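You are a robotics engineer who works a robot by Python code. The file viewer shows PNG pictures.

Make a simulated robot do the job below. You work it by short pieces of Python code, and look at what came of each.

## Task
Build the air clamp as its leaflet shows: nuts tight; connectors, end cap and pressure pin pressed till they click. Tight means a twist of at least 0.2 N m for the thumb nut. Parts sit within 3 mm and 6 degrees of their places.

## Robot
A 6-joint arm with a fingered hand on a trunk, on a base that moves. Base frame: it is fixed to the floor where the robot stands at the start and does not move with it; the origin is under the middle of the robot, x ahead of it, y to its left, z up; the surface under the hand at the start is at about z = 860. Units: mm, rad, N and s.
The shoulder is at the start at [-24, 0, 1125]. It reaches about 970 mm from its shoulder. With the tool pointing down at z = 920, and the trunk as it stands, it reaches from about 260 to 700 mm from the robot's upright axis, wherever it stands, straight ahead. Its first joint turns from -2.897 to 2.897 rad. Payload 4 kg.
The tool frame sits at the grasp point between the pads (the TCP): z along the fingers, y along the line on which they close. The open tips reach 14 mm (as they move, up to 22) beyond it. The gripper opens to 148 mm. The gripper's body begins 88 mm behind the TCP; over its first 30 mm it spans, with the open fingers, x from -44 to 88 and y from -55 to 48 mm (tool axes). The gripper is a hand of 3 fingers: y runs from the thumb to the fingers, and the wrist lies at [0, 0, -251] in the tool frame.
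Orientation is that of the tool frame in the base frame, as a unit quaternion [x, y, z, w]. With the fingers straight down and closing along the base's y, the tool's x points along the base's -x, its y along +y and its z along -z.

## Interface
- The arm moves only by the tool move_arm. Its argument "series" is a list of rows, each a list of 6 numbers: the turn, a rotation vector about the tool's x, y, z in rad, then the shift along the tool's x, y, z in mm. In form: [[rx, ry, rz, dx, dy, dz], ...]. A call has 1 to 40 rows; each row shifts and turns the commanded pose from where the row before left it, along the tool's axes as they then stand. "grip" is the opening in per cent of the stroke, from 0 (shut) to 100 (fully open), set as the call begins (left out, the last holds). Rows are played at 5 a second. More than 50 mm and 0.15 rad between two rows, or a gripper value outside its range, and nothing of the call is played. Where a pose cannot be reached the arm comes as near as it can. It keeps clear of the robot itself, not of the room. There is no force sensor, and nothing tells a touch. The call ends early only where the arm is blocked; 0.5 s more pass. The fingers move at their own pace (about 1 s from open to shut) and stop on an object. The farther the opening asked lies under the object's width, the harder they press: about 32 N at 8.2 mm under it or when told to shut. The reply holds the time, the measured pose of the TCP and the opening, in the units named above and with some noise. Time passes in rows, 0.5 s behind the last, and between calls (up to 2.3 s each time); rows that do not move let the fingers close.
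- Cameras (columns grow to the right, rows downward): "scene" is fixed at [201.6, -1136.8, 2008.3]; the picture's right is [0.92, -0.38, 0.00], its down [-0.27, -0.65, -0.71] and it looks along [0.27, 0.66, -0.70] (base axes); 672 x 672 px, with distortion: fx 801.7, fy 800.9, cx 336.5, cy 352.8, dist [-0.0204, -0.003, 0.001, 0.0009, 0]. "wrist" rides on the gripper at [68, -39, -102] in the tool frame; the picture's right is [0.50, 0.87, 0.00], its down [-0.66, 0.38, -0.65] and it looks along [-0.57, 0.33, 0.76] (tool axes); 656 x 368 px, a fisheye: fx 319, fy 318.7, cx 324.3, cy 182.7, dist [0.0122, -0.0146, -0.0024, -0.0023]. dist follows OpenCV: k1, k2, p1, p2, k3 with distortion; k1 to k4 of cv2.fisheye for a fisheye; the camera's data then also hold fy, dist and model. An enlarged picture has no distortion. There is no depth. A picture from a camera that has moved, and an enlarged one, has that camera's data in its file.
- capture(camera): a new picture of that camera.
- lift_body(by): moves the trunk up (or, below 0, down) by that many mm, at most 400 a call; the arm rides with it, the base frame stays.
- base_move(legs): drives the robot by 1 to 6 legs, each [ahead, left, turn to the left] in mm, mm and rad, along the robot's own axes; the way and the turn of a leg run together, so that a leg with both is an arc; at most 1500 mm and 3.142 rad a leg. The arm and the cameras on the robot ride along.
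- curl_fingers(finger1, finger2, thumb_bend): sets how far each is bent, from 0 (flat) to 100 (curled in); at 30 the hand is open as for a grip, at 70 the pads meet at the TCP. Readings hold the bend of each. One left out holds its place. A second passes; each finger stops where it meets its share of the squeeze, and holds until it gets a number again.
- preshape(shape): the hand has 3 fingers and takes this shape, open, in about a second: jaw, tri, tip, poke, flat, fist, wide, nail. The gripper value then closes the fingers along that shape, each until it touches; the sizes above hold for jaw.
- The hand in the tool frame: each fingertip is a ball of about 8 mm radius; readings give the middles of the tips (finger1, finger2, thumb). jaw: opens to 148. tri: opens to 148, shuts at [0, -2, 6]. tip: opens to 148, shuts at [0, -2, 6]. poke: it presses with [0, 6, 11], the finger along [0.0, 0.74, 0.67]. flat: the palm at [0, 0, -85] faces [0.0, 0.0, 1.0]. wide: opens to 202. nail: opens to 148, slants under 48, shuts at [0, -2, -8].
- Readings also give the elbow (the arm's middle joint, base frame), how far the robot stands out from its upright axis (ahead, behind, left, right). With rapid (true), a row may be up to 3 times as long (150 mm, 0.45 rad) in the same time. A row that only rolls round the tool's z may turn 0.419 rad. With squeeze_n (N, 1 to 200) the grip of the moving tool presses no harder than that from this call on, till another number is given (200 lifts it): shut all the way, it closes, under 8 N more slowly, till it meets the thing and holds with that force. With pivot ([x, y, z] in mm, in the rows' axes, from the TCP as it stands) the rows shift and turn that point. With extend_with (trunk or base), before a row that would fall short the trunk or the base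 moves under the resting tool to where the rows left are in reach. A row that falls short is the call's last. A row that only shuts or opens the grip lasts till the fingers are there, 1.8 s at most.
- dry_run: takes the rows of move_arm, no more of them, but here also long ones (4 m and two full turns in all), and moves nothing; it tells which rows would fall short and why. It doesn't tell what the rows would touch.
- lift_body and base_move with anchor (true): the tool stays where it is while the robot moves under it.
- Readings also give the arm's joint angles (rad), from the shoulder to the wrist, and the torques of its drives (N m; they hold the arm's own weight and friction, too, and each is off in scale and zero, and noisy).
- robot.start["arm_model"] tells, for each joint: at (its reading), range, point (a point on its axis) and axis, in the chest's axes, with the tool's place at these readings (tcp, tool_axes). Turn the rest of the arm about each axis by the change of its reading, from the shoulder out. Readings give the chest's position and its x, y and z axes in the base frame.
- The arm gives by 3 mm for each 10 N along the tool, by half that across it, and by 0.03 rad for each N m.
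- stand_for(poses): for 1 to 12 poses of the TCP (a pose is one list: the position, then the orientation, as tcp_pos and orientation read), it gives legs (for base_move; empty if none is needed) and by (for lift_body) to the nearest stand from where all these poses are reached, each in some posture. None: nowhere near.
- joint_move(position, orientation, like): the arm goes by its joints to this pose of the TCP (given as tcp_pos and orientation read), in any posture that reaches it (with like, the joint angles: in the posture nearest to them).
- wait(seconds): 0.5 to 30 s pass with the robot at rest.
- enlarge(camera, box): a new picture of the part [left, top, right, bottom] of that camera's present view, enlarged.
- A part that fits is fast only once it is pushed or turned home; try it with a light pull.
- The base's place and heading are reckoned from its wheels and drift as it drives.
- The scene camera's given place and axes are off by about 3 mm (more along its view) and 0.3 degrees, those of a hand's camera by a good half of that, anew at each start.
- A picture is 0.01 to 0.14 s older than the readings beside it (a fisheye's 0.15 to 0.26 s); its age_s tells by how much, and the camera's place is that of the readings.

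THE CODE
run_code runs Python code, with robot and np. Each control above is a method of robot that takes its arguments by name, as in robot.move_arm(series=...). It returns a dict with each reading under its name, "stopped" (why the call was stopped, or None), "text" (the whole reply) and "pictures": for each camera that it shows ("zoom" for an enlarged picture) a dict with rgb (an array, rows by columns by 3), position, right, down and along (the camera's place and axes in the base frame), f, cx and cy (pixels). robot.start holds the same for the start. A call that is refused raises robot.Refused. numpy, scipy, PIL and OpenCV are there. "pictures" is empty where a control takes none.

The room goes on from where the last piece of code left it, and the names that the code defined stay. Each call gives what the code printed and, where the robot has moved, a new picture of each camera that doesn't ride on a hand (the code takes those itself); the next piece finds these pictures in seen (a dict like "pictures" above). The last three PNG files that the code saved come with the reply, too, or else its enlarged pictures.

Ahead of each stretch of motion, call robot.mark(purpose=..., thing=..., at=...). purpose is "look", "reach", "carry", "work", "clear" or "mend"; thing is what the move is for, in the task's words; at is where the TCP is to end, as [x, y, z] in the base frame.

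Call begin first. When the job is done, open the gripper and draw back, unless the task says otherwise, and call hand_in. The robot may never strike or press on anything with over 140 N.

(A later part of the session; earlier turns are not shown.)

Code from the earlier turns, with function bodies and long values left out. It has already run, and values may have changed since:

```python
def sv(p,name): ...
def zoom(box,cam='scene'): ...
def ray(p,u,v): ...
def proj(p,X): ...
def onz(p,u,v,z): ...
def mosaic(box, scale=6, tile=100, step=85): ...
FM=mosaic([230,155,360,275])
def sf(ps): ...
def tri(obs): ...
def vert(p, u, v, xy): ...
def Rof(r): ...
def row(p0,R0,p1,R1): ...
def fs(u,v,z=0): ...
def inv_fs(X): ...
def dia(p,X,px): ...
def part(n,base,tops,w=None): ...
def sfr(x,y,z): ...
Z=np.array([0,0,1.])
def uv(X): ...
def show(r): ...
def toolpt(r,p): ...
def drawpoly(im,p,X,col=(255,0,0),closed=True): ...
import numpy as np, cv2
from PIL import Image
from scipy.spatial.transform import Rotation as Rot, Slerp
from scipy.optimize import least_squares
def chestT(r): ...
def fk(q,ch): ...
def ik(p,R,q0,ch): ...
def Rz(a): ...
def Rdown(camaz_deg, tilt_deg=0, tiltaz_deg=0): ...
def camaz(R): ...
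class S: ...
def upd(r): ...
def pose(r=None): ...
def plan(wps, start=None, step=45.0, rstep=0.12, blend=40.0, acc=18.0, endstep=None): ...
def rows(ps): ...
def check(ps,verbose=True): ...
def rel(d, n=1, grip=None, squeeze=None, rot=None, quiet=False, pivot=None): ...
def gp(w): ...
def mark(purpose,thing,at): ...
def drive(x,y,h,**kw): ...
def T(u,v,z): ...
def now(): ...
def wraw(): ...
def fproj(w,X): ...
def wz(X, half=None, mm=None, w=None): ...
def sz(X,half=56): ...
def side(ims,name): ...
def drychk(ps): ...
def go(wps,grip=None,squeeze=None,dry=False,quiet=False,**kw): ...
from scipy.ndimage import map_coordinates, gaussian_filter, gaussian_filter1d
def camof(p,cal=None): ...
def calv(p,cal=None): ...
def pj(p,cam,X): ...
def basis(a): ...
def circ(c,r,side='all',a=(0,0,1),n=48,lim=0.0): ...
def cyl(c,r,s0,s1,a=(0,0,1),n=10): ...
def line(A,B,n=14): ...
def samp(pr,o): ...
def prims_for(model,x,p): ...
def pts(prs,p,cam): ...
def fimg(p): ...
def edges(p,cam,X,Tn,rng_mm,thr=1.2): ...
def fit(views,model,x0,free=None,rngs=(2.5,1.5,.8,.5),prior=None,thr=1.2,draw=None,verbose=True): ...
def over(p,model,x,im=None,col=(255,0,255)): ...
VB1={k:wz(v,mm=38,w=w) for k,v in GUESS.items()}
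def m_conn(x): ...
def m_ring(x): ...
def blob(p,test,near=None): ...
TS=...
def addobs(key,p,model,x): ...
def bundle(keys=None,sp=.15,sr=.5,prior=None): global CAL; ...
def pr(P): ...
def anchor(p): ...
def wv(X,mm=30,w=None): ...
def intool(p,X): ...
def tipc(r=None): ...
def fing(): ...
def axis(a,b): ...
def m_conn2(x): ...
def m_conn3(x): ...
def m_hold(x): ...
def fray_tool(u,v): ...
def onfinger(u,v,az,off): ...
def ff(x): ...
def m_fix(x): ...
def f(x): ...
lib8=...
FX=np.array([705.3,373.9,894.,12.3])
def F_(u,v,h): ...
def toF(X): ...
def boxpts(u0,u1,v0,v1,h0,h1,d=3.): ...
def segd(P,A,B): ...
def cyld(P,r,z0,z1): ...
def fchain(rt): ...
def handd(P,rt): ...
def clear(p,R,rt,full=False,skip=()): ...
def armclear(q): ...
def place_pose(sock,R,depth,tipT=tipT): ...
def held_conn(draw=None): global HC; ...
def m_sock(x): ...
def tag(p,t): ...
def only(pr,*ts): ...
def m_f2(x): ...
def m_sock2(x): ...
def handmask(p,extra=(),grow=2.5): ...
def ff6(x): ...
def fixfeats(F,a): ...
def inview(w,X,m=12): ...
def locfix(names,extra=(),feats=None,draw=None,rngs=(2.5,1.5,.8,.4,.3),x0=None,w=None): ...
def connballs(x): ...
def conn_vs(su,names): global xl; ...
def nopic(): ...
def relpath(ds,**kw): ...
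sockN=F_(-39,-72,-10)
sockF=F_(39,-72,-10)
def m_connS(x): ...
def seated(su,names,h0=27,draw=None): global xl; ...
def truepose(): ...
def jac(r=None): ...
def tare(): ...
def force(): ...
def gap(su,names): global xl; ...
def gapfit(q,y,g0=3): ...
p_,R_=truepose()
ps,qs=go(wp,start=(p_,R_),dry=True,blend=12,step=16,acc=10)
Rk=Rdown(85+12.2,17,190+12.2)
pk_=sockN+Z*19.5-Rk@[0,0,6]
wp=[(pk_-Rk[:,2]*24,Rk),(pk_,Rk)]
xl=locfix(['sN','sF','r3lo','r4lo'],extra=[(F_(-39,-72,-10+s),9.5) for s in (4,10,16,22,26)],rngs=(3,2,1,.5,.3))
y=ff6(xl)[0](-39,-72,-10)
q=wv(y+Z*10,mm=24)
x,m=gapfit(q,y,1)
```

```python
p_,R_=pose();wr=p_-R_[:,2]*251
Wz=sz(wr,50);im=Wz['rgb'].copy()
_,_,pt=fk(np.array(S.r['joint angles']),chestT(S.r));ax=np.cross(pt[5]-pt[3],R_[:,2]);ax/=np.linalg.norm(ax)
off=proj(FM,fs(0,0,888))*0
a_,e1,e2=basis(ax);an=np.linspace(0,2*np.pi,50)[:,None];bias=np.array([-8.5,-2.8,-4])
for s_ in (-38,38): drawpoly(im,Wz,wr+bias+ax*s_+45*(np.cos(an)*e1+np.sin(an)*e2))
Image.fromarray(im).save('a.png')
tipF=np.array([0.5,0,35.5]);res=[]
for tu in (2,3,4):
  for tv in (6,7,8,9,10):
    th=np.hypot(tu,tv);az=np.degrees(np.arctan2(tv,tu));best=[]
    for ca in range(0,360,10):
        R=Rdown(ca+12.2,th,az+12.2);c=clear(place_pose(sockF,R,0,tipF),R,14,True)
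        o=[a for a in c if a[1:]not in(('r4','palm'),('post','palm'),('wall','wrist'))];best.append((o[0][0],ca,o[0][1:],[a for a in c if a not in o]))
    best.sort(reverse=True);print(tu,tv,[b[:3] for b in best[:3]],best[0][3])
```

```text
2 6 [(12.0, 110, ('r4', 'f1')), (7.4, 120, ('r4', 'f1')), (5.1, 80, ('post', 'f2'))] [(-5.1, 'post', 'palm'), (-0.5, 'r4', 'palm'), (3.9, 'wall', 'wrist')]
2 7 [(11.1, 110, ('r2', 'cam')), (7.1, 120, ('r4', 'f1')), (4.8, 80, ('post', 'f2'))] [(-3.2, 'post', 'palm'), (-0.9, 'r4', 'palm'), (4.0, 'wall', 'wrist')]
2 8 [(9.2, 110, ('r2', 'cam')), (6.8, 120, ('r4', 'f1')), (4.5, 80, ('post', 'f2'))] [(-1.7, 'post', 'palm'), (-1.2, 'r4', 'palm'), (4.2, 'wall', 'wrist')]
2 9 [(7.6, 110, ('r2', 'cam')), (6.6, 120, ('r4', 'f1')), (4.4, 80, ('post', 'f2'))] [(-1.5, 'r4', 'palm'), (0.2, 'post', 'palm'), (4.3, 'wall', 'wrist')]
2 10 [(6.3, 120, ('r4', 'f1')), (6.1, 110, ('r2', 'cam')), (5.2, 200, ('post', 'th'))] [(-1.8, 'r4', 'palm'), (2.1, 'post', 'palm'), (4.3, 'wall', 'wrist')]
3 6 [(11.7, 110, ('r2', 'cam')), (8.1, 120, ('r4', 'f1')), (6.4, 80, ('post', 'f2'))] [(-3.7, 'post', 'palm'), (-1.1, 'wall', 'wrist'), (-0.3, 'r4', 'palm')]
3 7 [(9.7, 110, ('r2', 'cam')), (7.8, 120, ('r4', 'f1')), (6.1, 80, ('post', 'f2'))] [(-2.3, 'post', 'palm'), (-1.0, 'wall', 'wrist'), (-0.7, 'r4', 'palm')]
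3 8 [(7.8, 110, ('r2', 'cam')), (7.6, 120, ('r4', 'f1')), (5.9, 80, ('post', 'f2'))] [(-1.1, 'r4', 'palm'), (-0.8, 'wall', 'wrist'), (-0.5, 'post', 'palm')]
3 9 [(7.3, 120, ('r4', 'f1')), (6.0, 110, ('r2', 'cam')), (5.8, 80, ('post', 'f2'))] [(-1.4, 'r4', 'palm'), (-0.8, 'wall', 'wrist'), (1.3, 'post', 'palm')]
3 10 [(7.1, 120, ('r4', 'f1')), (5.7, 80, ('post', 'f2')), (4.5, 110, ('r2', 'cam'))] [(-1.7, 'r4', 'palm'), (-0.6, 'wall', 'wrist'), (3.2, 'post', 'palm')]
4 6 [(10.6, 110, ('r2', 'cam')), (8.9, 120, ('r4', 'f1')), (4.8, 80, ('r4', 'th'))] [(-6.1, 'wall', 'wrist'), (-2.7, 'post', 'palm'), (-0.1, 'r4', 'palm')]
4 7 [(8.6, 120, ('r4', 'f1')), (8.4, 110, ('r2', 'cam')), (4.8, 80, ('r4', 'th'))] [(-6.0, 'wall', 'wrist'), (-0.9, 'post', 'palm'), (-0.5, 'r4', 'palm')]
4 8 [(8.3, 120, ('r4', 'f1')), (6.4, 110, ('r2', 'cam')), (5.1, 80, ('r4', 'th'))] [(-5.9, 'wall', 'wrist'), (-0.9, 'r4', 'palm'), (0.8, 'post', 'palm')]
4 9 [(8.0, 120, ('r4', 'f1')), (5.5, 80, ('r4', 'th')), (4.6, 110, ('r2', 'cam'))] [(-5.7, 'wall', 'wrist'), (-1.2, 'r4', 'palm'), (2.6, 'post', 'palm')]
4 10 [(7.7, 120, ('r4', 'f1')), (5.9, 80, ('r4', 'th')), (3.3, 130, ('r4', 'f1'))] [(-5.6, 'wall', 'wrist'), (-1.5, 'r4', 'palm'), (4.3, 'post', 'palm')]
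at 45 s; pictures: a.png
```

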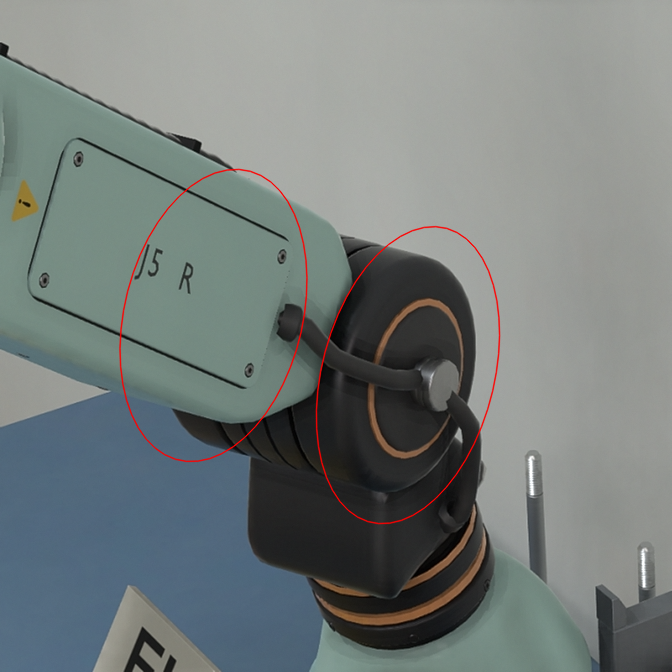

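```python
FX[:]=[706.5,374.7,893.5,12.2];sockN=F_(-39,-72,-10);sockF=F_(39,-72,-10)
xc2=fit([VB1['conn2']],m_conn,[*onz(VB1['conn2'],*blob(VB1['conn2'],TS['blue']),896),6.75,2.93,5.95],free=[0,1,2],rngs=(3,2,1,.5))
mark('clear','first connector',pose()[0]-pose()[1][:,2]*140)
r=relpath([(0,0,0),(0,0,0)],grip=gp(36));fing()
p_,R_=pose();Rg=Rdown(185)
def back_wps(target,Rg,Rmid=None):
    return [(T(600,40,1185),Rdown(125)),(T(545,-285,1185),Rdown(170)),(np.r_[target[:2],max(1075,target[2]+60)],Rg),(target,Rg)]
wp=[(p_-R_[:,2]*130,R_),(p_-R_[:,2]*200+Z*30,R_)]+back_wps(np.array([462.5,-346.5,985]),Rg)
ps,qs=go(wp,dry=True,blend=90);print([(armclear(q),round(clear(a,b,26))) for q,(a,b) in zip(qs,ps)])
mark('reach','second connector',[462.5,-346.5,985])
r=go(wp,blend=90)
r=upd(robot.preshape(shape='tri'));fing();nopic()
```

```text
fit [463.05, -345.75, 897.62, 6.75, 2.93, 5.95] sd [0.04, 0.02, 0.08] n 96 / 96 inl 95 med 0.009
at [681.6, 296.1, 912.8] w 36.9 tq [-1.21, -18.23, 1.11, -6.2, -0.11, -0.41, -0.03]
tips [[22.5, 13.1, 6.0], [-21.8, 12.7, 6.4], [-0.2, -25.8, 5.6]] centre [ 0.5 -0.1  6. ] r 25.7 w 36.9 [60.0, 60.0, 60.0]
ik err 0.0 margins [1.63, 1.33, 0.75, 2.66, 0.42, 0.75] end [1.21, 0.25, 0.0, 1.75, 0.2, 1.08, -2.25] rows 27
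every row is in reach
[(23.0, 4), (32.1, 9), (48.8, 11), (54.9, 19), (56.2, 36), (63.0, 65), (75.9, 96), (66.4, 118), (49.5, 120), (41.8, 123), (40.0, 129), (42.5, 136), (44.7, 143), (46.1, 152), (47.1, 170), (48.7, 195), (46.5, 225), (45.6, 259), (42.3, 274), (31.9, 290), (31.6, 311), (55.6, 338), (82.4, 365), (109.9, 393), (128.9, 416), (129.5, 425), (117.7, 425), (111.5, 425)]
at [ 464.5 -345.1  980.4] err [ 2.   1.4 -4.6] rot err [2.0, -2.0, 2.0] w 36.7 tq [1.94, -16.35, 1.39, -6.29, -0.17, -0.24, -0.04]
tips [[70.0, 39.9, 6.7], [-70.2, 40.5, 7.7], [-0.2, -81.6, 5.9]] centre [-0.3 -0.5  6.8] r 81.1 w 139.3 [31.0, 31.0, 33.0]
at 53 s; pictures: scene, n.png
```

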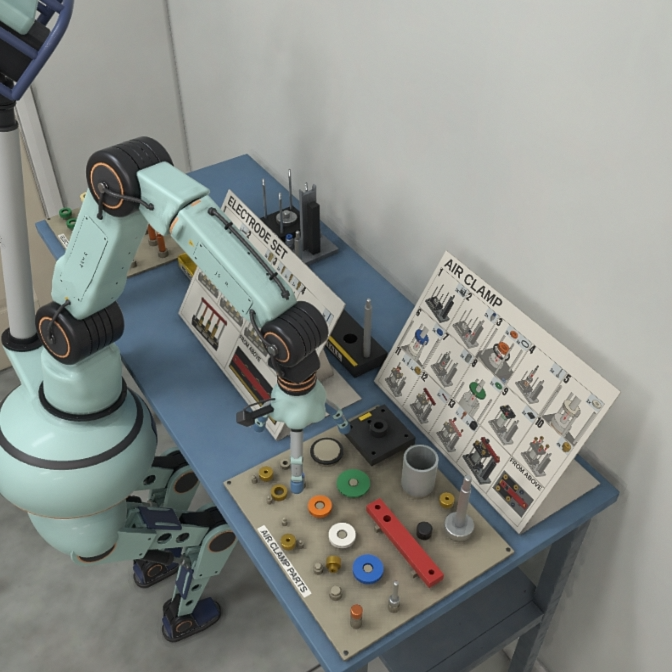

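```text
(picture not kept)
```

```python
r=now();mark('reach','second connector',[462.6,-346,922])
r=go([([462.6,-346,922],Rg)],grip=gp(36),squeeze=10,step=16,acc=8);fing();nopic()
```

```text
at [ 459.9 -347.1  924.6] err [-2.7 -1.1  2.6] rot err [2.0, -2.0, 2.0] w 73.3 tq [2.22, -17.34, 1.11, -6.15, -0.11, -0.17, -0.07]
tips [[33.7, 19.9, 5.3], [-34.1, 19.6, 6.7], [-0.7, -49.9, 6.3]] centre [-0.1 -6.8  6.1] r 43.1 w 73.3 [53.0, 53.0, 47.0]
at 55 s; pictures: scene, n.png
```

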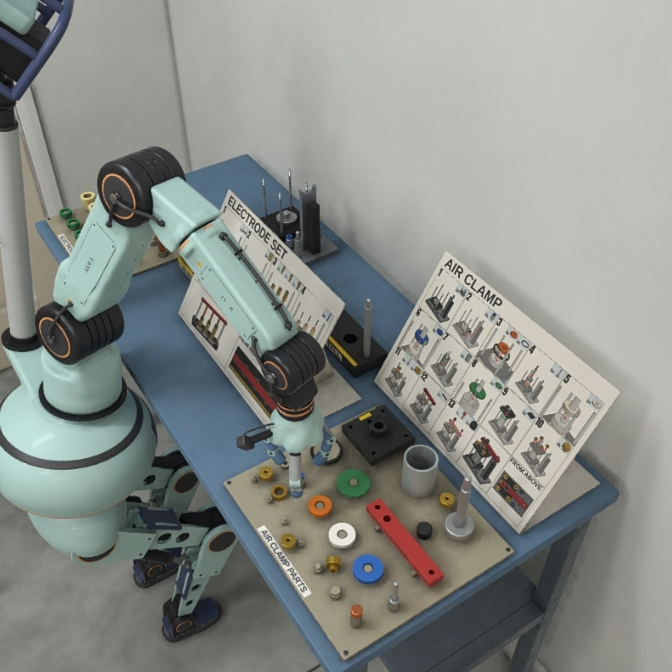

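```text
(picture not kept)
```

```python
r=now();fing()
def seeconn(X):
    p=handmask(wv(X,mm=24),grow=-1);c=blob(p,lambda r,g,b:(b>2.6*r)&(b>1.75*g),pj(p,camof(p),np.asarray(X,float)))
    x=fit([p],m_conn,[*onz(p,*c,X[2]-2.5)+Z*2.5,6.75,2.93,5.95],free=[0,1,2],rngs=(2,1,.5,.3));print('in tool',intool(p,x[:3]));return p,x
p,x=seeconn([462.6,-346,897.5]);side([over(p,m_conn,x)],'a.png')
```

```text
tips [[20.8, 12.0, 5.9], [-20.7, 12.3, 6.3], [-0.2, -28.1, 5.5]] centre [-0.1 -2.6  5.9] r 25.5 w 37.4 [61.0, 61.0, 59.0]
fit [463.27, -346.54, 898.25, 6.75, 2.93, 5.95] sd [0.04, 0.01, 0.07] n 96 / 96 inl 96 med 0.017
in tool [-2.56  1.98 26.57]
at 56 s; pictures: scene, a.png
```

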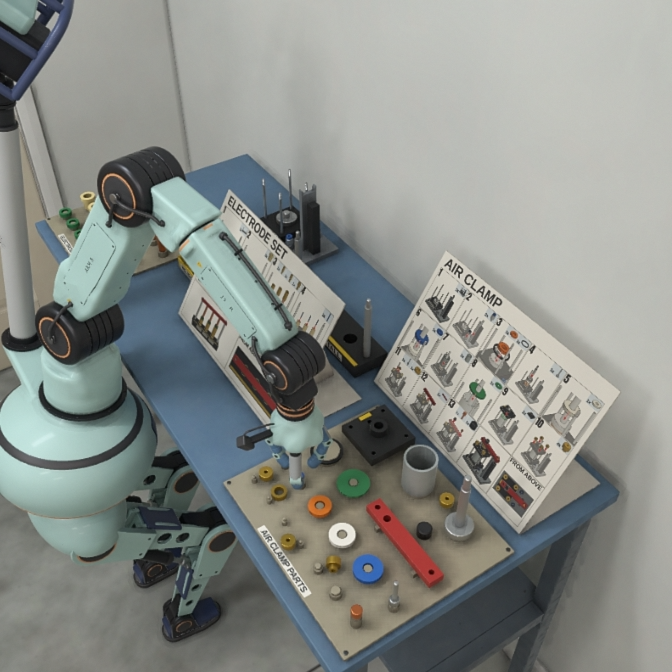

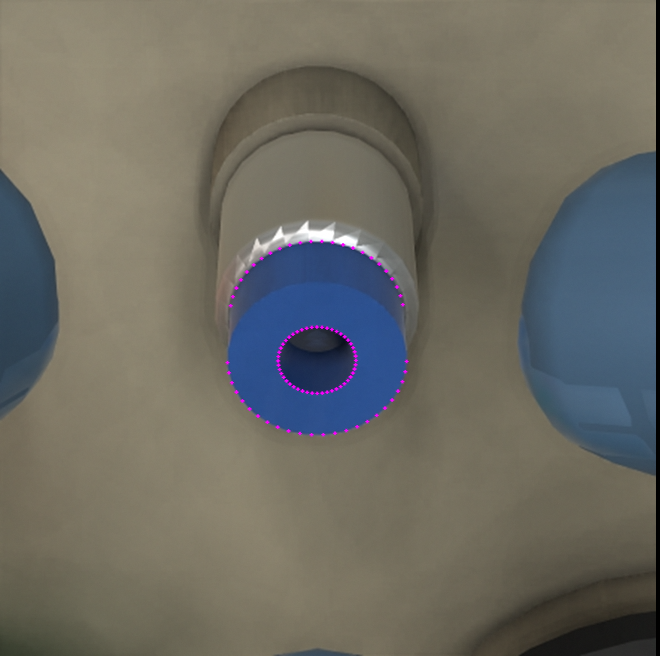

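```python
def toolmove(d,n=1,**kw):
    d=np.asarray(d,float);w_=np.ones(n) if n<3 else np.sin(np.pi*(np.arange(n)+.7)/(n+.4));w_=w_/w_.sum()
    r=upd(robot.move_arm(series=[[0,0,0]+[float(a) for a in d*k] for k in w_],**kw))
    if r['stopped']: print('STOPPED',r['stopped'])
    return r
d=intool(p,x[:3])-[0,0,4.2];mark('reach','second connector',pose()[0]+pose()[1]@d)
r=toolmove(d,3);r=now();fing();p,x=seeconn(x[:3]);nopic()
```

```text
tips [[23.3, 13.2, 5.8], [-21.8, 13.2, 5.8], [0.3, -25.8, 6.3]] centre [0.7 0.2 6. ] r 26.0 w 35.7 [60.0, 61.0, 60.0]
fit [473.37, -344.4, 884.7, 6.75, 2.93, 5.95] sd [1.3, 0.18, 1.7] n 43 / 96 inl 31 med 0.132
in tool [-8.12  6.23 18.89]
at 58 s; pictures: scene, n.png
```

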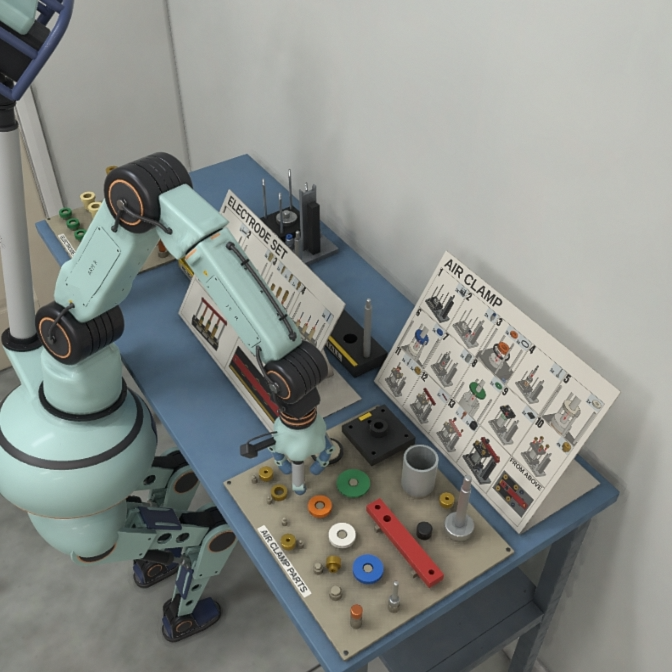

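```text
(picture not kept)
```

```python
lib10=r'''
def coarse(views,model,x0,rng=5.,step=.35,idx=(0,1),zr=(0,)):
    x0=np.array(x0,float);g=np.arange(-rng,rng+1e-6,step);D=np.array([(a,b,c) for a in g for b in g for c in zr]);sc=np.zeros(len(D))
    for p in views:
        cam=camof(p);X,Tn=pts(prims_for(model,x0,p),p,cam);q=pj(p,cam,X);t=pj(p,cam,X+Tn*.1)-q;t/=np.linalg.norm(t,axis=1)[:,None]+1e-9
        pxmm=p['f']/np.median((X-cam[0])@cam[1][:,2]);sg=max(1.,step*pxmm*.5);im=fimg(p)
        gx=gaussian_filter(im,(sg,sg,0),order=(0,1,0))*sg;gy=gaussian_filter(im,(sg,sg,0),order=(1,0,0))*sg;H_,W_=im.shape[:2]
        Q=np.round(pj(p,cam,X[None]+D[:,None])).astype(int);ok=(Q[...,0]>=0)&(Q[...,0]<W_)&(Q[...,1]>=0)&(Q[...,1]<H_)
        a,b=np.clip(Q[...,0],0,W_-1),np.clip(Q[...,1],0,H_-1)
        if 'mask' in p: ok&=~p['mask'][b,a]
        gn=np.linalg.norm(-gx[b,a]*t[None,:,1,None]+gy[b,a]*t[None,:,0,None],axis=-1);gt=np.linalg.norm(gx[b,a]*t[None,:,0,None]+gy[b,a]*t[None,:,1,None],axis=-1)
        sc+=(np.tanh(np.maximum(gn-1.5*gt,0)/5)*ok).sum(1)
    x0[:3]+=D[sc.argmax()];return x0
'''
open('lib10.py','w').write(lib10);exec(lib10)
def seeconn(X):
    p=handmask(wv(X,mm=24),grow=-1);x=coarse([p],m_conn,[*X,6.75,2.93,5.95])
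    x=fit([p],m_conn,x,free=[0,1,2],rngs=(1,.5,.3));print('in tool',intool(p,x[:3]));return p,x
p,x=seeconn([463,-346.3,897.8]);side([over(p,m_conn,x)],'a.png')
```

```text
fit [462.91, -345.45, 898.03, 6.75, 2.93, 5.95] sd [0.03, 0.01, 0.05] n 96 / 96 inl 96 med 0.013
in tool [0.96 0.93 5.57]
at 58 s; pictures: a.png
```

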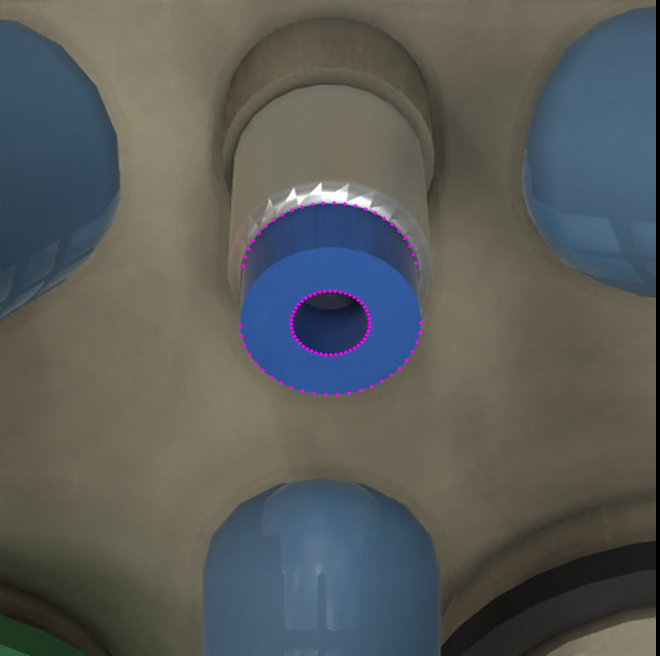

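```python
r=upd(robot.move_arm(series=[[0,0,0,.8,.6,1.3]]+[[0]*6]*6,grip=0,squeeze_n=5));fing()
r=now();fing()
HC=(np.array([0,0,4.2]),np.array([0,0,-1.]))
def held_conn(stem=True):
    global HC
    p0_,R0_=pose();p=handmask(wv(p0_+R0_@[0,0,15],mm=22),grow=-4);a=p['Rt']@HC[1];m=m_conn3 if stem else (lambda x:m_conn3(x)[:4])
    x=np.r_[p['tcp']+p['Rt']@HC[0],a[0]/a[2]*1000,a[1]/a[2]*1000,31.05,3.91];del p['mask']
    x=coarse([p],lambda x:m_conn3(x)[:2],x,rng=3,step=.25)
    x=fit([p],lambda x:m_conn3(x)[:3],x,free=[0,1,2,3,4],rngs=(1,.5,.3),verbose=False)
    x=fit([p],m,x,free=[0,1,2,3,4],rngs=(1,.5,.3));HC=(intool(p,x[:3]),p['Rt'].T@axis(x[3],x[4]));print('held',HC,'tip',HC[0]-HC[1]*31.05)
    return p,x
p,x=held_conn(False);side([over(p,m_conn3,x)],'a.png')
```

```text
tips [[11.5, 6.7, 5.1], [-9.1, 6.2, 5.0], [0.2, -14.4, 5.3]] centre [ 1.4 -1.5  5.1] r 13.0 w 15.0 [67.0, 69.0, 65.0]
tips [[11.5, 6.7, 5.1], [-9.9, 5.2, 5.0], [0.2, -14.4, 5.3]] centre [ 1.3 -1.4  5.1] r 13.0 w 14.3 [67.0, 69.0, 66.0]
fit [462.62, -347.25, 897.71, -22.32, -9.96, 31.05, 3.91] sd [0.03, 0.01, 0.05, 0.52, 0.72] n 142 / 144 inl 140 med 0.017
held (array([ 0.39, -0.56,  3.89]), array([ 0.01, -0.02, -1.  ])) tip [-0.08  0.02 34.93]
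at 60 s; pictures: scene, a.png
```

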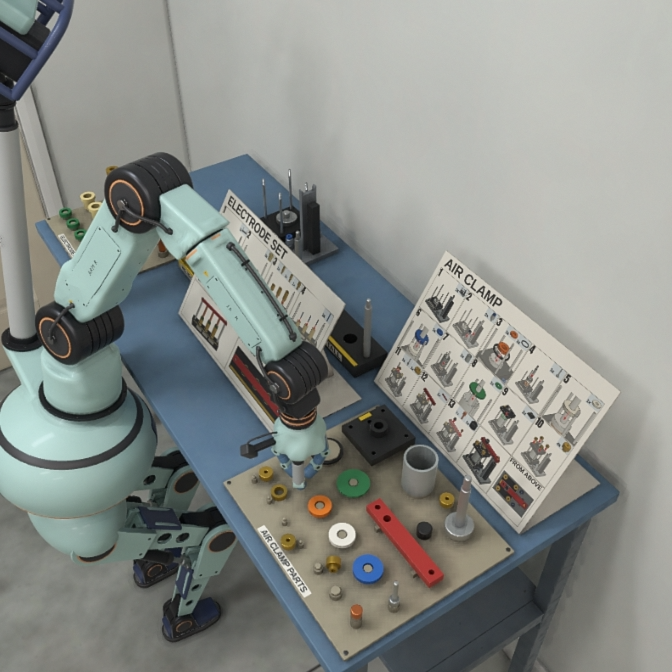

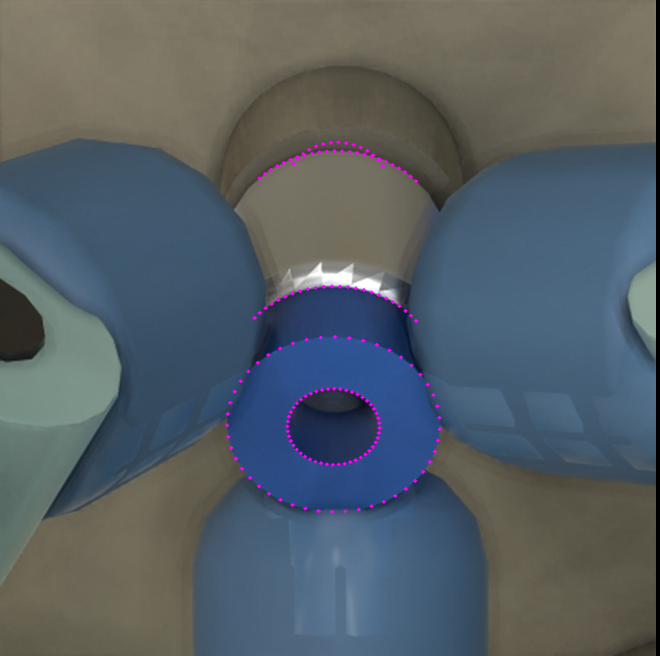

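```python
mark('carry','second connector',sockF+Z*35)
r=toolmove([0,0,-6],2);p,x=held_conn(False)
r=upd(robot.wait(seconds=2.5));fing();p,x=held_conn(False);nopic()
```

```text
fit [461.2, -345.02, 902.73, -53.27, -17.2, 31.05, 3.91] sd [0.03, 0.01, 0.04, 0.51, 0.69] n 134 / 144 inl 132 med 0.016
held (array([ 0.55, -0.72,  4.07]), array([ 0.04, -0.04, -1.  ])) tip [-0.69  0.38 35.07]
tips [[11.7, 7.7, 6.1], [-10.3, 5.8, 5.9], [0.6, -13.9, 5.2]] centre [ 1.3 -0.6  5.7] r 13.3 w 13.4 [67.0, 68.0, 66.0]
fit [461.86, -344.72, 902.35, -1.58, 17.23, 31.05, 3.91] sd [0.03, 0.01, 0.04, 0.52, 0.7] n 129 / 144 inl 126 med 0.016
held (array([ 0.17, -0.22,  4.45]), array([ 0.01,  0.02, -1.  ])) tip [-0.06 -0.75 35.5 ]
at 64 s; pictures: scene, n.png
```

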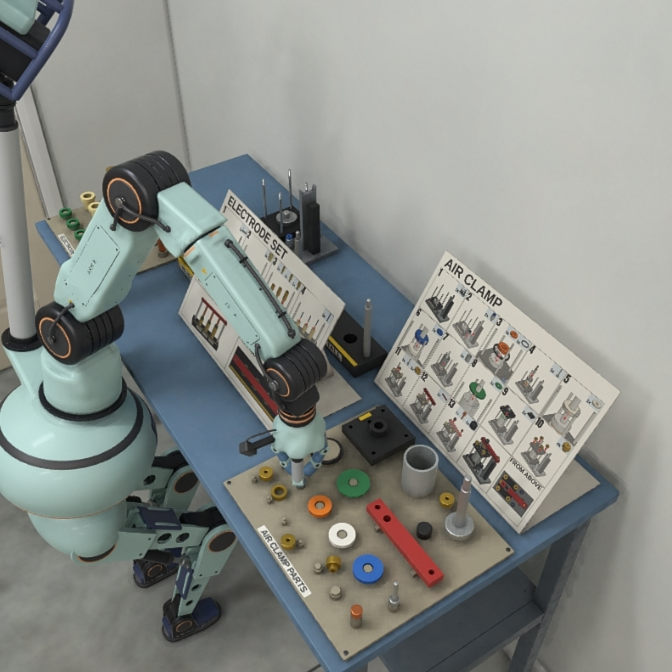

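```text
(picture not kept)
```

```python
for i in range(2):
    r=upd(robot.wait(seconds=1.5));fing();p,x=held_conn(False)
nopic()
```

```text
tips [[11.7, 7.7, 6.1], [-10.3, 5.8, 5.9], [0.6, -13.9, 5.2]] centre [ 1.3 -0.6  5.7] r 13.3 w 13.4 [67.0, 68.0, 66.0]
fit [461.87, -344.72, 902.34, -1.55, 17.24, 31.05, 3.91] sd [0.03, 0.01, 0.04, 0.53, 0.71] n 131 / 144 inl 128 med 0.016
held (array([ 0.17, -0.22,  4.46]), array([ 0.01,  0.02, -1.  ])) tip [-0.07 -0.75 35.51]
tips [[11.7, 7.7, 6.1], [-10.3, 5.8, 5.9], [0.6, -13.9, 5.2]] centre [ 1.3 -0.6  5.7] r 13.3 w 13.4 [67.0, 68.0, 66.0]
fit [461.87, -344.72, 902.33, -1.48, 17.22, 31.05, 3.91] sd [0.03, 0.01, 0.05, 0.54, 0.72] n 130 / 144 inl 125 med 0.016
held (array([ 0.16, -0.22,  4.47]), array([ 0.01,  0.02, -1.  ])) tip [-0.07 -0.75 35.51]
at 67 s; pictures: scene, n.png
```

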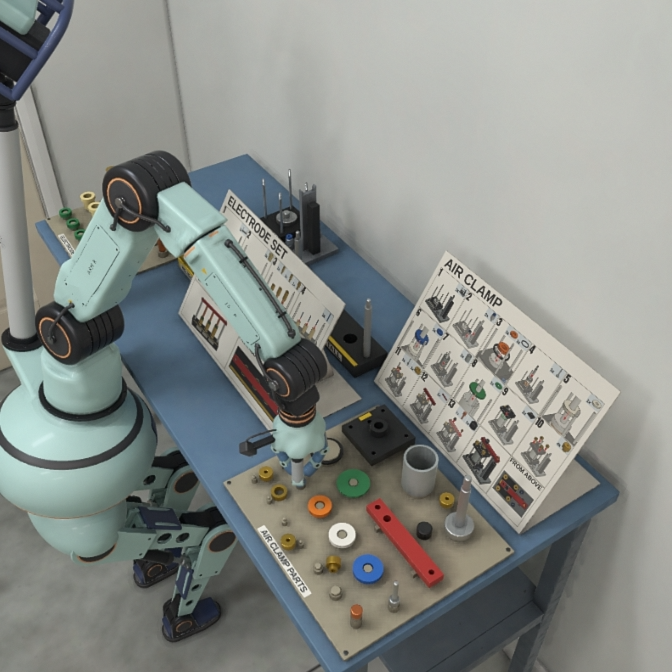

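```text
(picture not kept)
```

```python
exec(lib8.replace("('wrist',[0,0,-251],58)","('wrist',[0,0,-251],49)").split("def segd")[1].join(["def segd",""]))
tipT=HC[0]-HC[1]*31.05
def Rl(tu,tv,ca): return Rdown(ca+12.2,np.hypot(tu,tv),np.degrees(np.arctan2(tv,tu))+12.2)
def fpose(du,dv,h,R): return (place_pose(F_(39+du,-72+dv,-10),R,-h,tipT),R)
Rf_=Rl(3.5,7.5,112)
p_,R_=pose()
def out_wps(p_,R_,ca=125,z0=1130): return [(np.r_[p_[:2],p_[2]+70],R_),(np.r_[(p_*.7+T(500,-330,0)*.3)[:2],z0],R_),(T(545,-285,1205),Rdown(170)),(T(610,40,1195),Rdown(ca))]
wp=out_wps(p_,R_,130)+[fpose(-25,15,185,Rl(-9,3,112)),fpose(-2,10,120,Rl(-4,5,112)),fpose(0,6,75,Rl(1,7,112)),fpose(0,4,40,Rl(2.5,7.5,112))]
ps,qs=go(wp,dry=True,blend=80,endstep=8,step=42);print([(armclear(q),clear(a,b,14,True)[0]) for q,(a,b) in zip(qs,ps)][-13:]);print(min(armclear(q) for q in qs),qs[:,3].min())
for h in (25,10,4,0): print(h,clear(*fpose(0,0,h,Rf_),14,True))
nopic()
```

```text
ik err 0.0 margins [1.66, 1.35, 0.71, 2.63, 0.36, 0.72] end [-0.34, 0.71, 0.0, 0.86, -0.17, 1.47, 0.47] rows 30
every row is in reach
[(56.9, (150.4, 'elpost', 'f1')), (56.3, (139.0, 'elpost', 'f2')), (61.4, (129.7, 'elpost', 'f2')), (74.9, (125.2, 'elpost', 'f2')), (91.5, (101.6, 'post', 'f1')), (113.6, (79.7, 'post', 'f1')), (143.8, (63.9, 'post', 'th')), (141.7, (42.9, 'post', 'f2')), (110.8, (19.8, 'post', 'f2')), (79.4, (7.5, 'r4', 'f1')), (58.3, (7.6, 'r4', 'f1')), (49.3, (8.6, 'r4', 'f1')), (45.3, (9.0, 'r4', 'f1'))]
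45.3 0.8437659203798278
25 [(0.8, 'post', 'palm'), (4.8, 'wall', 'wrist'), (11.8, 'r4', 'f1'), (15.1, 'wall', 'palm'), (19.0, 'post', 'th')]
10 [(-0.0, 'post', 'palm'), (4.8, 'wall', 'wrist'), (9.1, 'r4', 'palm'), (11.8, 'r4', 'f1'), (15.1, 'wall', 'palm')]
4 [(-0.0, 'post', 'palm'), (3.2, 'r4', 'palm'), (4.8, 'wall', 'wrist'), (11.8, 'r4', 'f1'), (12.5, 'r2', 'cam')]
0 [(-0.8, 'r4', 'palm'), (0.1, 'post', 'palm'), (4.8, 'wall', 'wrist'), (9.7, 'r2', 'cam'), (11.3, 'block', 'f1')]
at 67 s; pictures: scene, n.png
```

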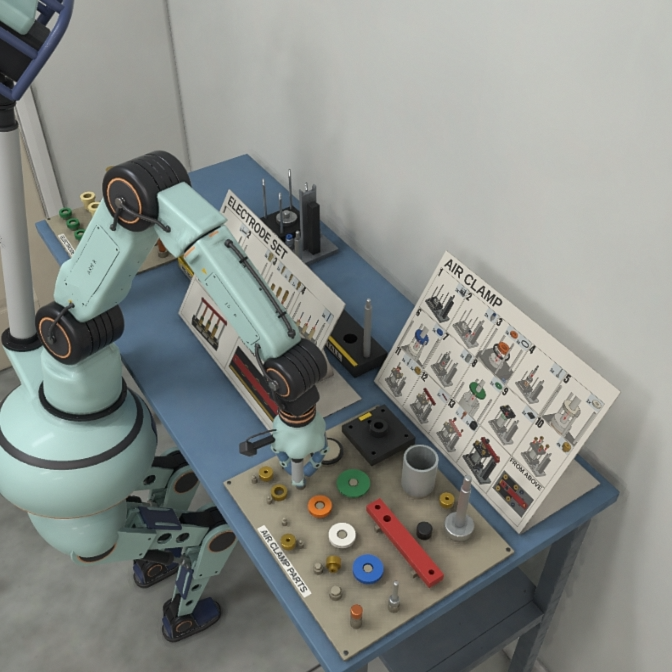

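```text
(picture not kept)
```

```python
lib11=r'''
LOG=[]
def setcmd():
    S.cmd=pose();LOG.clear();logpose()
def logpose():
    LOG.append((S.cmd[0].copy(),S.cmd[1].copy(),*pose()))
def mv(series,free=False,**kw):
    series=[[float(a) for a in s] for s in series]
    r=upd(robot.move_arm(series=series,**{k:(float(v) if k in('grip','squeeze_n') else v) for k,v in kw.items() if v is not None}))
    p,R=S.cmd
    for s in series: p=p+R@np.array(s[3:]);R=R@Rot.from_rotvec(s[:3]).as_matrix()
    S.cmd=(p,R)
    if r['stopped'] or 'out of reach' in r['text']:
        print('STOPPED',r['text']);setcmd();raise RuntimeError('stopped')
    if free: logpose();recmd()
    return r
def recmd(n=25):
    L=LOG[-n:];c=np.mean([l[0] for l in L],0)
    def f(x):
        E=Rot.from_rotvec(x[3:]/1000).as_matrix()
        return np.concatenate([np.r_[(E@(a-c)+c+x[:3]-m)/1.2,Rot.from_matrix(E@A@M.T).as_rotvec()*1000/np.array([3,3,6.])] for a,A,m,M in L])
    x=least_squares(f,np.zeros(6),loss='soft_l1').x;E=Rot.from_rotvec(x[3:]/1000).as_matrix()
    for i,(a,A,m,M) in enumerate(LOG): LOG[i]=(E@(a-c)+c+x[:3],E@A,m,M)
    S.cmd=(E@(S.cmd[0]-c)+c+x[:3],E@S.cmd[1])
def go(wps,grip=None,squeeze=None,dry=False,quiet=False,start=None,free=True,**kw):
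    ps=plan(wps,start=start or S.cmd,**kw);rw=rows(ps)
    out,err,m=check(ps,verbose=dry)
    ok,t=drychk(ps)
    if dry:
        print(t);return ps,out
    if not ok: raise RuntimeError(t)
    if err>4 or m.min()<0.0: raise RuntimeError('path not clear %s %s'%(err,m))
    for i in range(0,len(rw),40):
        r=mv(rw[i:i+40],free=free and i+40>=len(rw),grip=grip if i==0 else None,squeeze_n=squeeze if i==0 else None)
    S.goal=ps[-1]
    if not quiet:
        p,R=pose();print('at',p.round(1),'err',(p-ps[-1][0]).round(1),'rot err',np.round(Rot.from_matrix(R@ps[-1][1].T).as_rotvec()*1000).tolist(),'cmd err',(S.cmd[0]-ps[-1][0]).round(1),'w',r['width'],'t',r['time'])
    return r
def relpath(ds,free=False,**kw):
    R=S.cmd[1];r=mv([[0,0,0]+list(R.T@np.asarray(d,float)) for d in ds],free=free,**kw)
    print('at',r['tcp_pos'],'w',r['width'],'t',r['time']);return r
def ease(n):
    w_=np.ones(n) if n<3 else np.sin(np.pi*(np.arange(n)+.7)/(n+.4));return w_/w_.sum()
def shift(d,n=1,**kw): return relpath([np.asarray(d,float)*k for k in ease(n)],**kw)
def toolmove(d,n=1,free=True,**kw): return mv([[0,0,0]+list(np.asarray(d,float)*k) for k in ease(n)],free=free,**kw)
def truepose():
    p,R=pose();E=Rot.from_rotvec([-xl[4]/1000,-xl[5]/1000,np.radians(FX[3]-xl[3])]).as_matrix()
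    Rt=anchor(wraw())['Rt'];return FX[:3]+E@(p-xl[:3]),E@Rt
def pathclear(ps,qs,rt,skip=()):
    c=[clear(a,b,rt,True,skip)[0] for a,b in ps];i=int(np.argmin([a[0] for a in c]));l=[armclear(q) for q in qs]
    print('min clear',c[i],'at row',i,'of',len(ps)-1,'| leaflet',min(l),'at',int(np.argmin(l)))
'''
open('lib11.py','w').write(lib11);exec(lib11)
setcmd();S.cmd=(S.cmd[0],anchor(wraw())['Rt'])
wp=out_wps(p_,R_,130)+[fpose(-25,15,190,Rl(-9,3,112)),fpose(-2,10,125,Rl(-4,5,112))]
mark('carry','second connector',fpose(0,0,0,Rf_)[0])
r=go(wp,blend=80,step=42,acc=12);fing();nopic()
```

```text
at [ 757.4  323.  1043.9] err [ 4.  -1.5  0.1] rot err [0.0, -1.0, -1.0] cmd err [ 3.6 -1.5  0.1] w 13.5 t 72.6
tips [[10.5, 5.8, 4.4], [-9.8, 4.4, 5.0], [0.6, -13.9, 5.2]] centre [ 0.8 -1.7  4.9] r 12.2 w 13.5 [68.0, 68.0, 66.0]
at 73 s; pictures: scene, n.png
```

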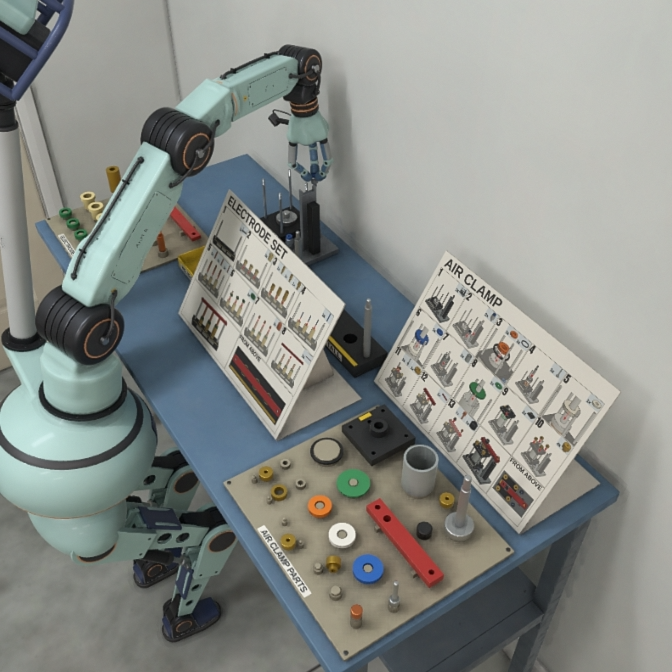

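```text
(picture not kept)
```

```python
r=now();p,x=held_conn()
xl=locfix(['sF','sNo','r3lo','r4lo','r4hi','r4tip','r3tip'],extra=connballs(x)+[(F_(-39,-72,-10+s),9.5) for s in (4,10,16,20)],rngs=(4,3,2,1,.5,.3),draw='a.png')
pt_,Rt_=truepose();print(pt_-S.goal[0],Rot.from_matrix(Rt_@S.goal[1].T).as_rotvec()*1000,clear(pt_,Rt_,14,True))
```

```text
fit [757.9, 322.72, 1039.01, -93.57, 114.1, 31.05, 3.91] sd [0.04, 0.05, 0.07, 0.72, 0.7] n 137 / 159 inl 131 med 0.022
held (array([-0.04, -0.12,  4.71]), array([ 0.04, -0.  , -1.  ])) tip [-1.34 -0.1  35.73]
fit [706.94, 374.74, 894.23, 12.38, -0.45, 0.23] sd [0.04, 0.03, 0.06, 0.04, 0.09, 0.2] n 140 / 135 inl 134 med 0.013
[('sF', 79), ('r4hi', 20), ('r4tip', 35)]
[ 3.54 -1.71 -0.89] [-0.5  -2.54 -2.73] [(21.5, 'post', 'f2'), (24.5, 'post', 'th'), (30.5, 'r4', 'f1'), (30.6, 'wall', 'palm'), (33.7, 'r4', 'th')]
at 73 s; pictures: scene, a.png
```

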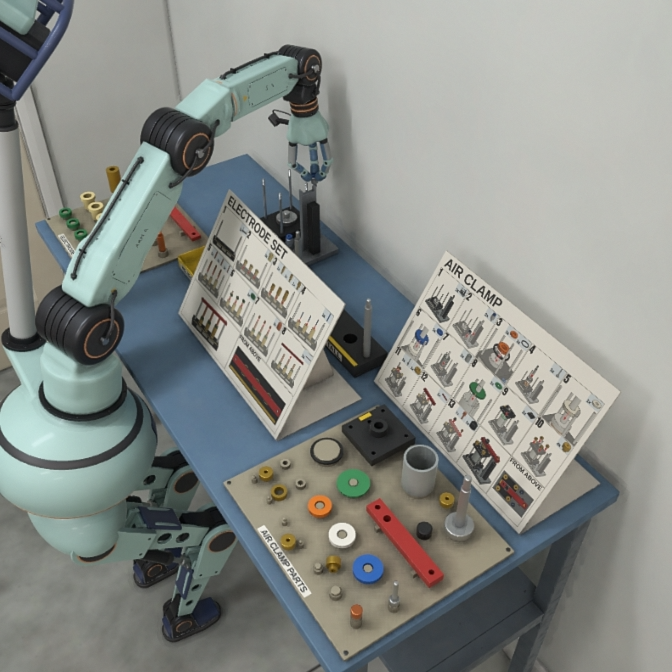

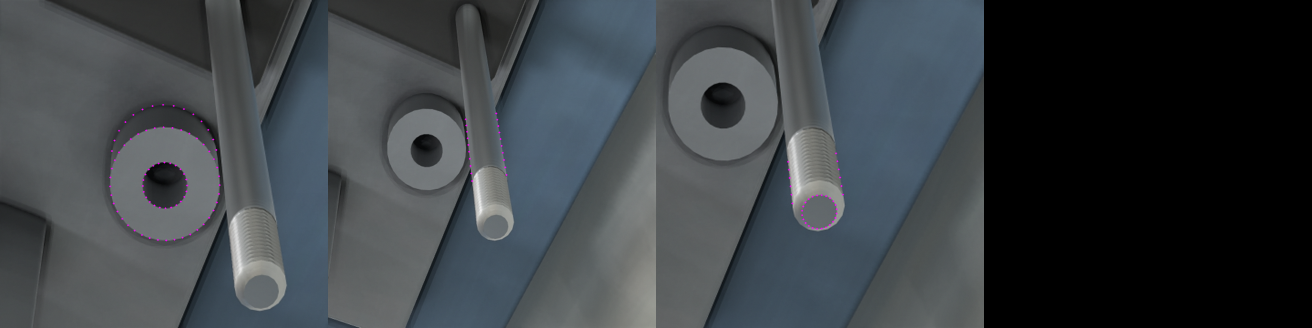

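```python
tipT=HC[0]-HC[1]*31.05
wp=[fpose(0,6,75,Rl(1,7,112)),fpose(0,3.5,30,Rl(3,7.5,112))]
ps,qs=go(wp,dry=True,start=(pt_,Rt_),endstep=5,step=22,acc=10);pathclear(ps,qs,14)
print(clear(*wp[-1],14,True))
r=go(wp,start=(pt_,Rt_),endstep=5,step=22,acc=10)
r=now();p,x=held_conn()
NB=[(F_(-39,-72,-10+s),9.5) for s in (4,10,16,20)]
xl=locfix(['sF','sNo','r3lo','r4lo','r4hi'],extra=connballs(x)+NB,rngs=(3,2,1,.5,.3))
pt_,Rt_=truepose();print(pt_-S.goal[0],Rot.from_matrix(Rt_@S.goal[1].T).as_rotvec()*1000,clear(pt_,Rt_,14,True));print(r['joint torques'])
side([wraw(),sz(sockF+Z*170,62)],'a.png')
```

```text
ik err 0.0 margins [2.51, 1.33, 0.81, 2.69, 0.5, 2.53] end [-0.34, 0.73, 0.0, 0.87, -0.17, 1.46, 0.47] rows 7
every row is in reach
min clear (6.2, 'r4', 'f1') at row 3 of 7 | leaflet 40.2 at 7
[(6.5, 'post', 'palm'), (7.9, 'wall', 'wrist'), (8.4, 'r4', 'f1'), (14.9, 'r4', 'th'), (16.7, 'wall', 'palm')]
at [759.1 321.  950.1] err [-0.8 -1.3  1.4] rot err [5.0, 5.0, -3.0] cmd err [-0.5 -0.1  1.2] w 13.5 t 74.7
fit [758.92, 320.37, 945.89, 21.55, 164.44, 31.05, 3.91] sd [0.07, 0.15, 0.19, 1.97, 1.91] n 98 / 159 inl 93 med 0.036
held (array([-0.1 , -0.18,  4.67]), array([ 0.03, -0.  , -1.  ])) tip [-1.02 -0.17 35.71]
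fit [706.58, 373.69, 893.29, 12.24, 0.89, -2.66] sd [0.01, 0.01, 0.03, 0.01, 0.26, 0.11] n 147 / 182 inl 141 med 0.015
[('sF', 61), ('sNo', 34), ('r3lo', 23), ('r4lo', 23), ('r4hi', 0)]
[-0.69 -0.15  1.92] [ 4.76  3.21 -0.23] [(7.8, 'r4', 'f1'), (8.0, 'post', 'palm'), (8.0, 'wall', 'wrist'), (15.2, 'r4', 'th'), (17.2, 'wall', 'palm')]
[-1.53, -26.19, 1.19, -6.77, -0.21, -0.02, -0.06]
at 75 s; pictures: scene, a.png
```

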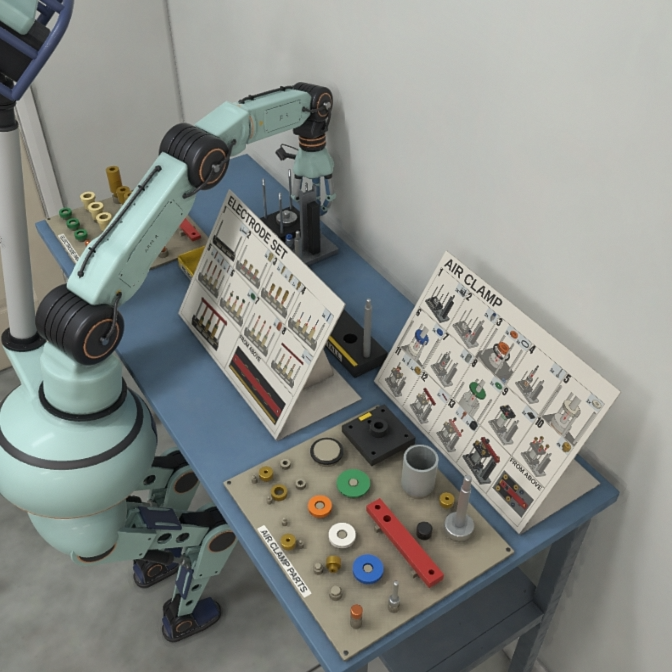

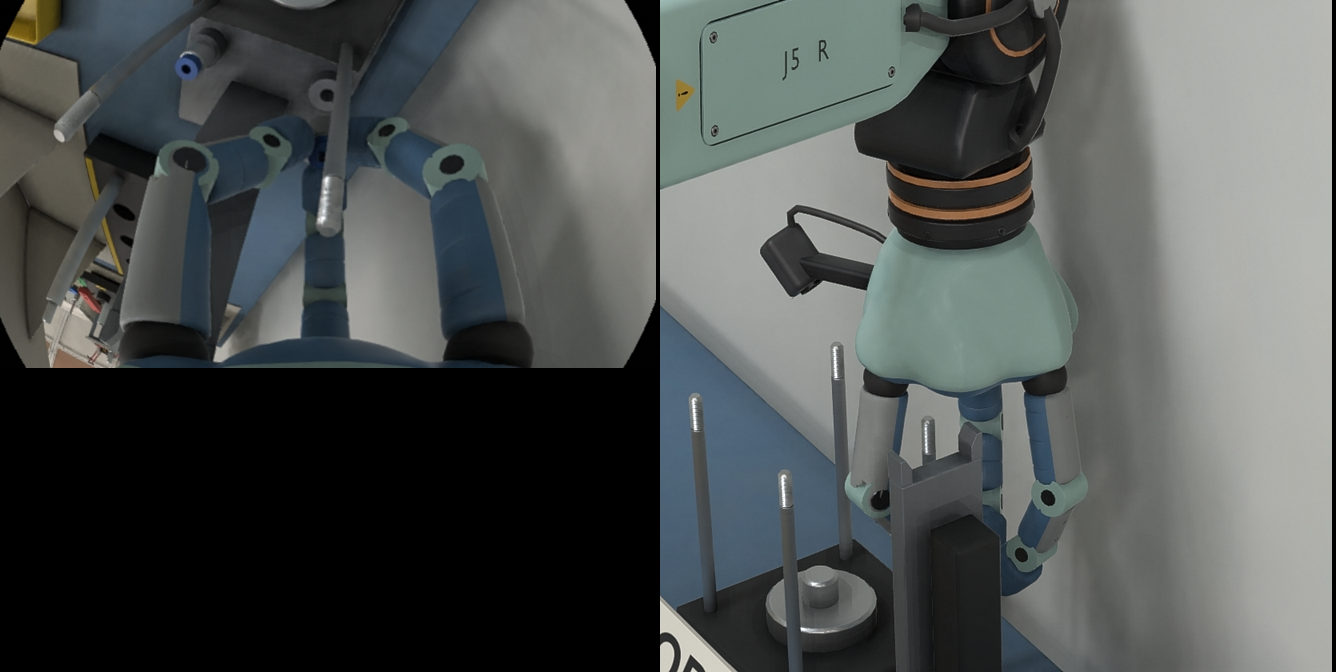

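```python
tipT=np.array([-1.25,-0.1,35.72]);Rf_=Rl(3.3,8.3,116);tare()
wp=[fpose(0,0.3,6,Rf_)];print(clear(*wp[0],14,True))
r=go(wp,start=(pt_,Rt_),endstep=4,step=10,acc=8,free=False)
r=now();force();p,x=held_conn()
def far_vs():
    global xl,pt_,Rt_
    a=p['Rt']@HC[1];xl=locfix(['sF','sNo','r3lo','r4lo'],extra=connballs(x)+NB,rngs=(2,1,.5,.3));pt_,Rt_=truepose()
    print('tip-socket now',pt_+Rt_@(HC[0]-HC[1]*31.05)-sockF,'by old hold',pt_+Rt_@tipT-sockF,'axis',Rt_@HC[1]);print(clear(pt_,Rt_,14,True))
far_vs();q=wv(sockF+Z*10,mm=24);side([over(q,m_conn3,x),sz(sockF+Z*130,45)],'a.png')
```

```text
[(2.2, 'post', 'palm'), (5.1, 'r4', 'palm'), (6.5, 'wall', 'wrist'), (8.6, 'r4', 'f1'), (15.4, 'block', 'f1')]
at [761.9 319.2 923. ] err [ 1.3 -0.4 -1.6] rot err [-4.0, -0.0, 2.0] cmd err [ 0.2 -0.1 -0.7] w 13.5 t 76.3
force on hand [-0.1 -0.1 -0.4] moment [ 0.02 -0.03  0.01]
fit [761.65, 318.71, 919.01, 18.93, 188.7, 31.05, 3.91] sd [0.05, 0.09, 0.11, 0.94, 1.08] n 126 / 159 inl 124 med 0.028
held (array([ 0.05, -0.24,  4.45]), array([ 0.03, -0.  , -1.  ])) tip [-0.86 -0.18 35.49]
fit [707.71, 374.5, 893.59, 12.28, -1.14, -0.37] sd [0.01, 0.01, 0.05, 0.01, 0.47, 0.19] n 120 / 162 inl 111 med 0.022
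[('sF', 38), ('sNo', 35), ('r3lo', 24), ('r4lo', 17)]
tip-socket now [-0.06  0.52  4.83] by old hold [0.07 0.11 4.65] axis [0.02 0.18 0.98]
[(2.2, 'post', 'palm'), (3.7, 'r4', 'palm'), (6.3, 'wall', 'wrist'), (8.7, 'r4', 'f1'), (14.1, 'block', 'f1')]
at 77 s; pictures: scene, a.png
```

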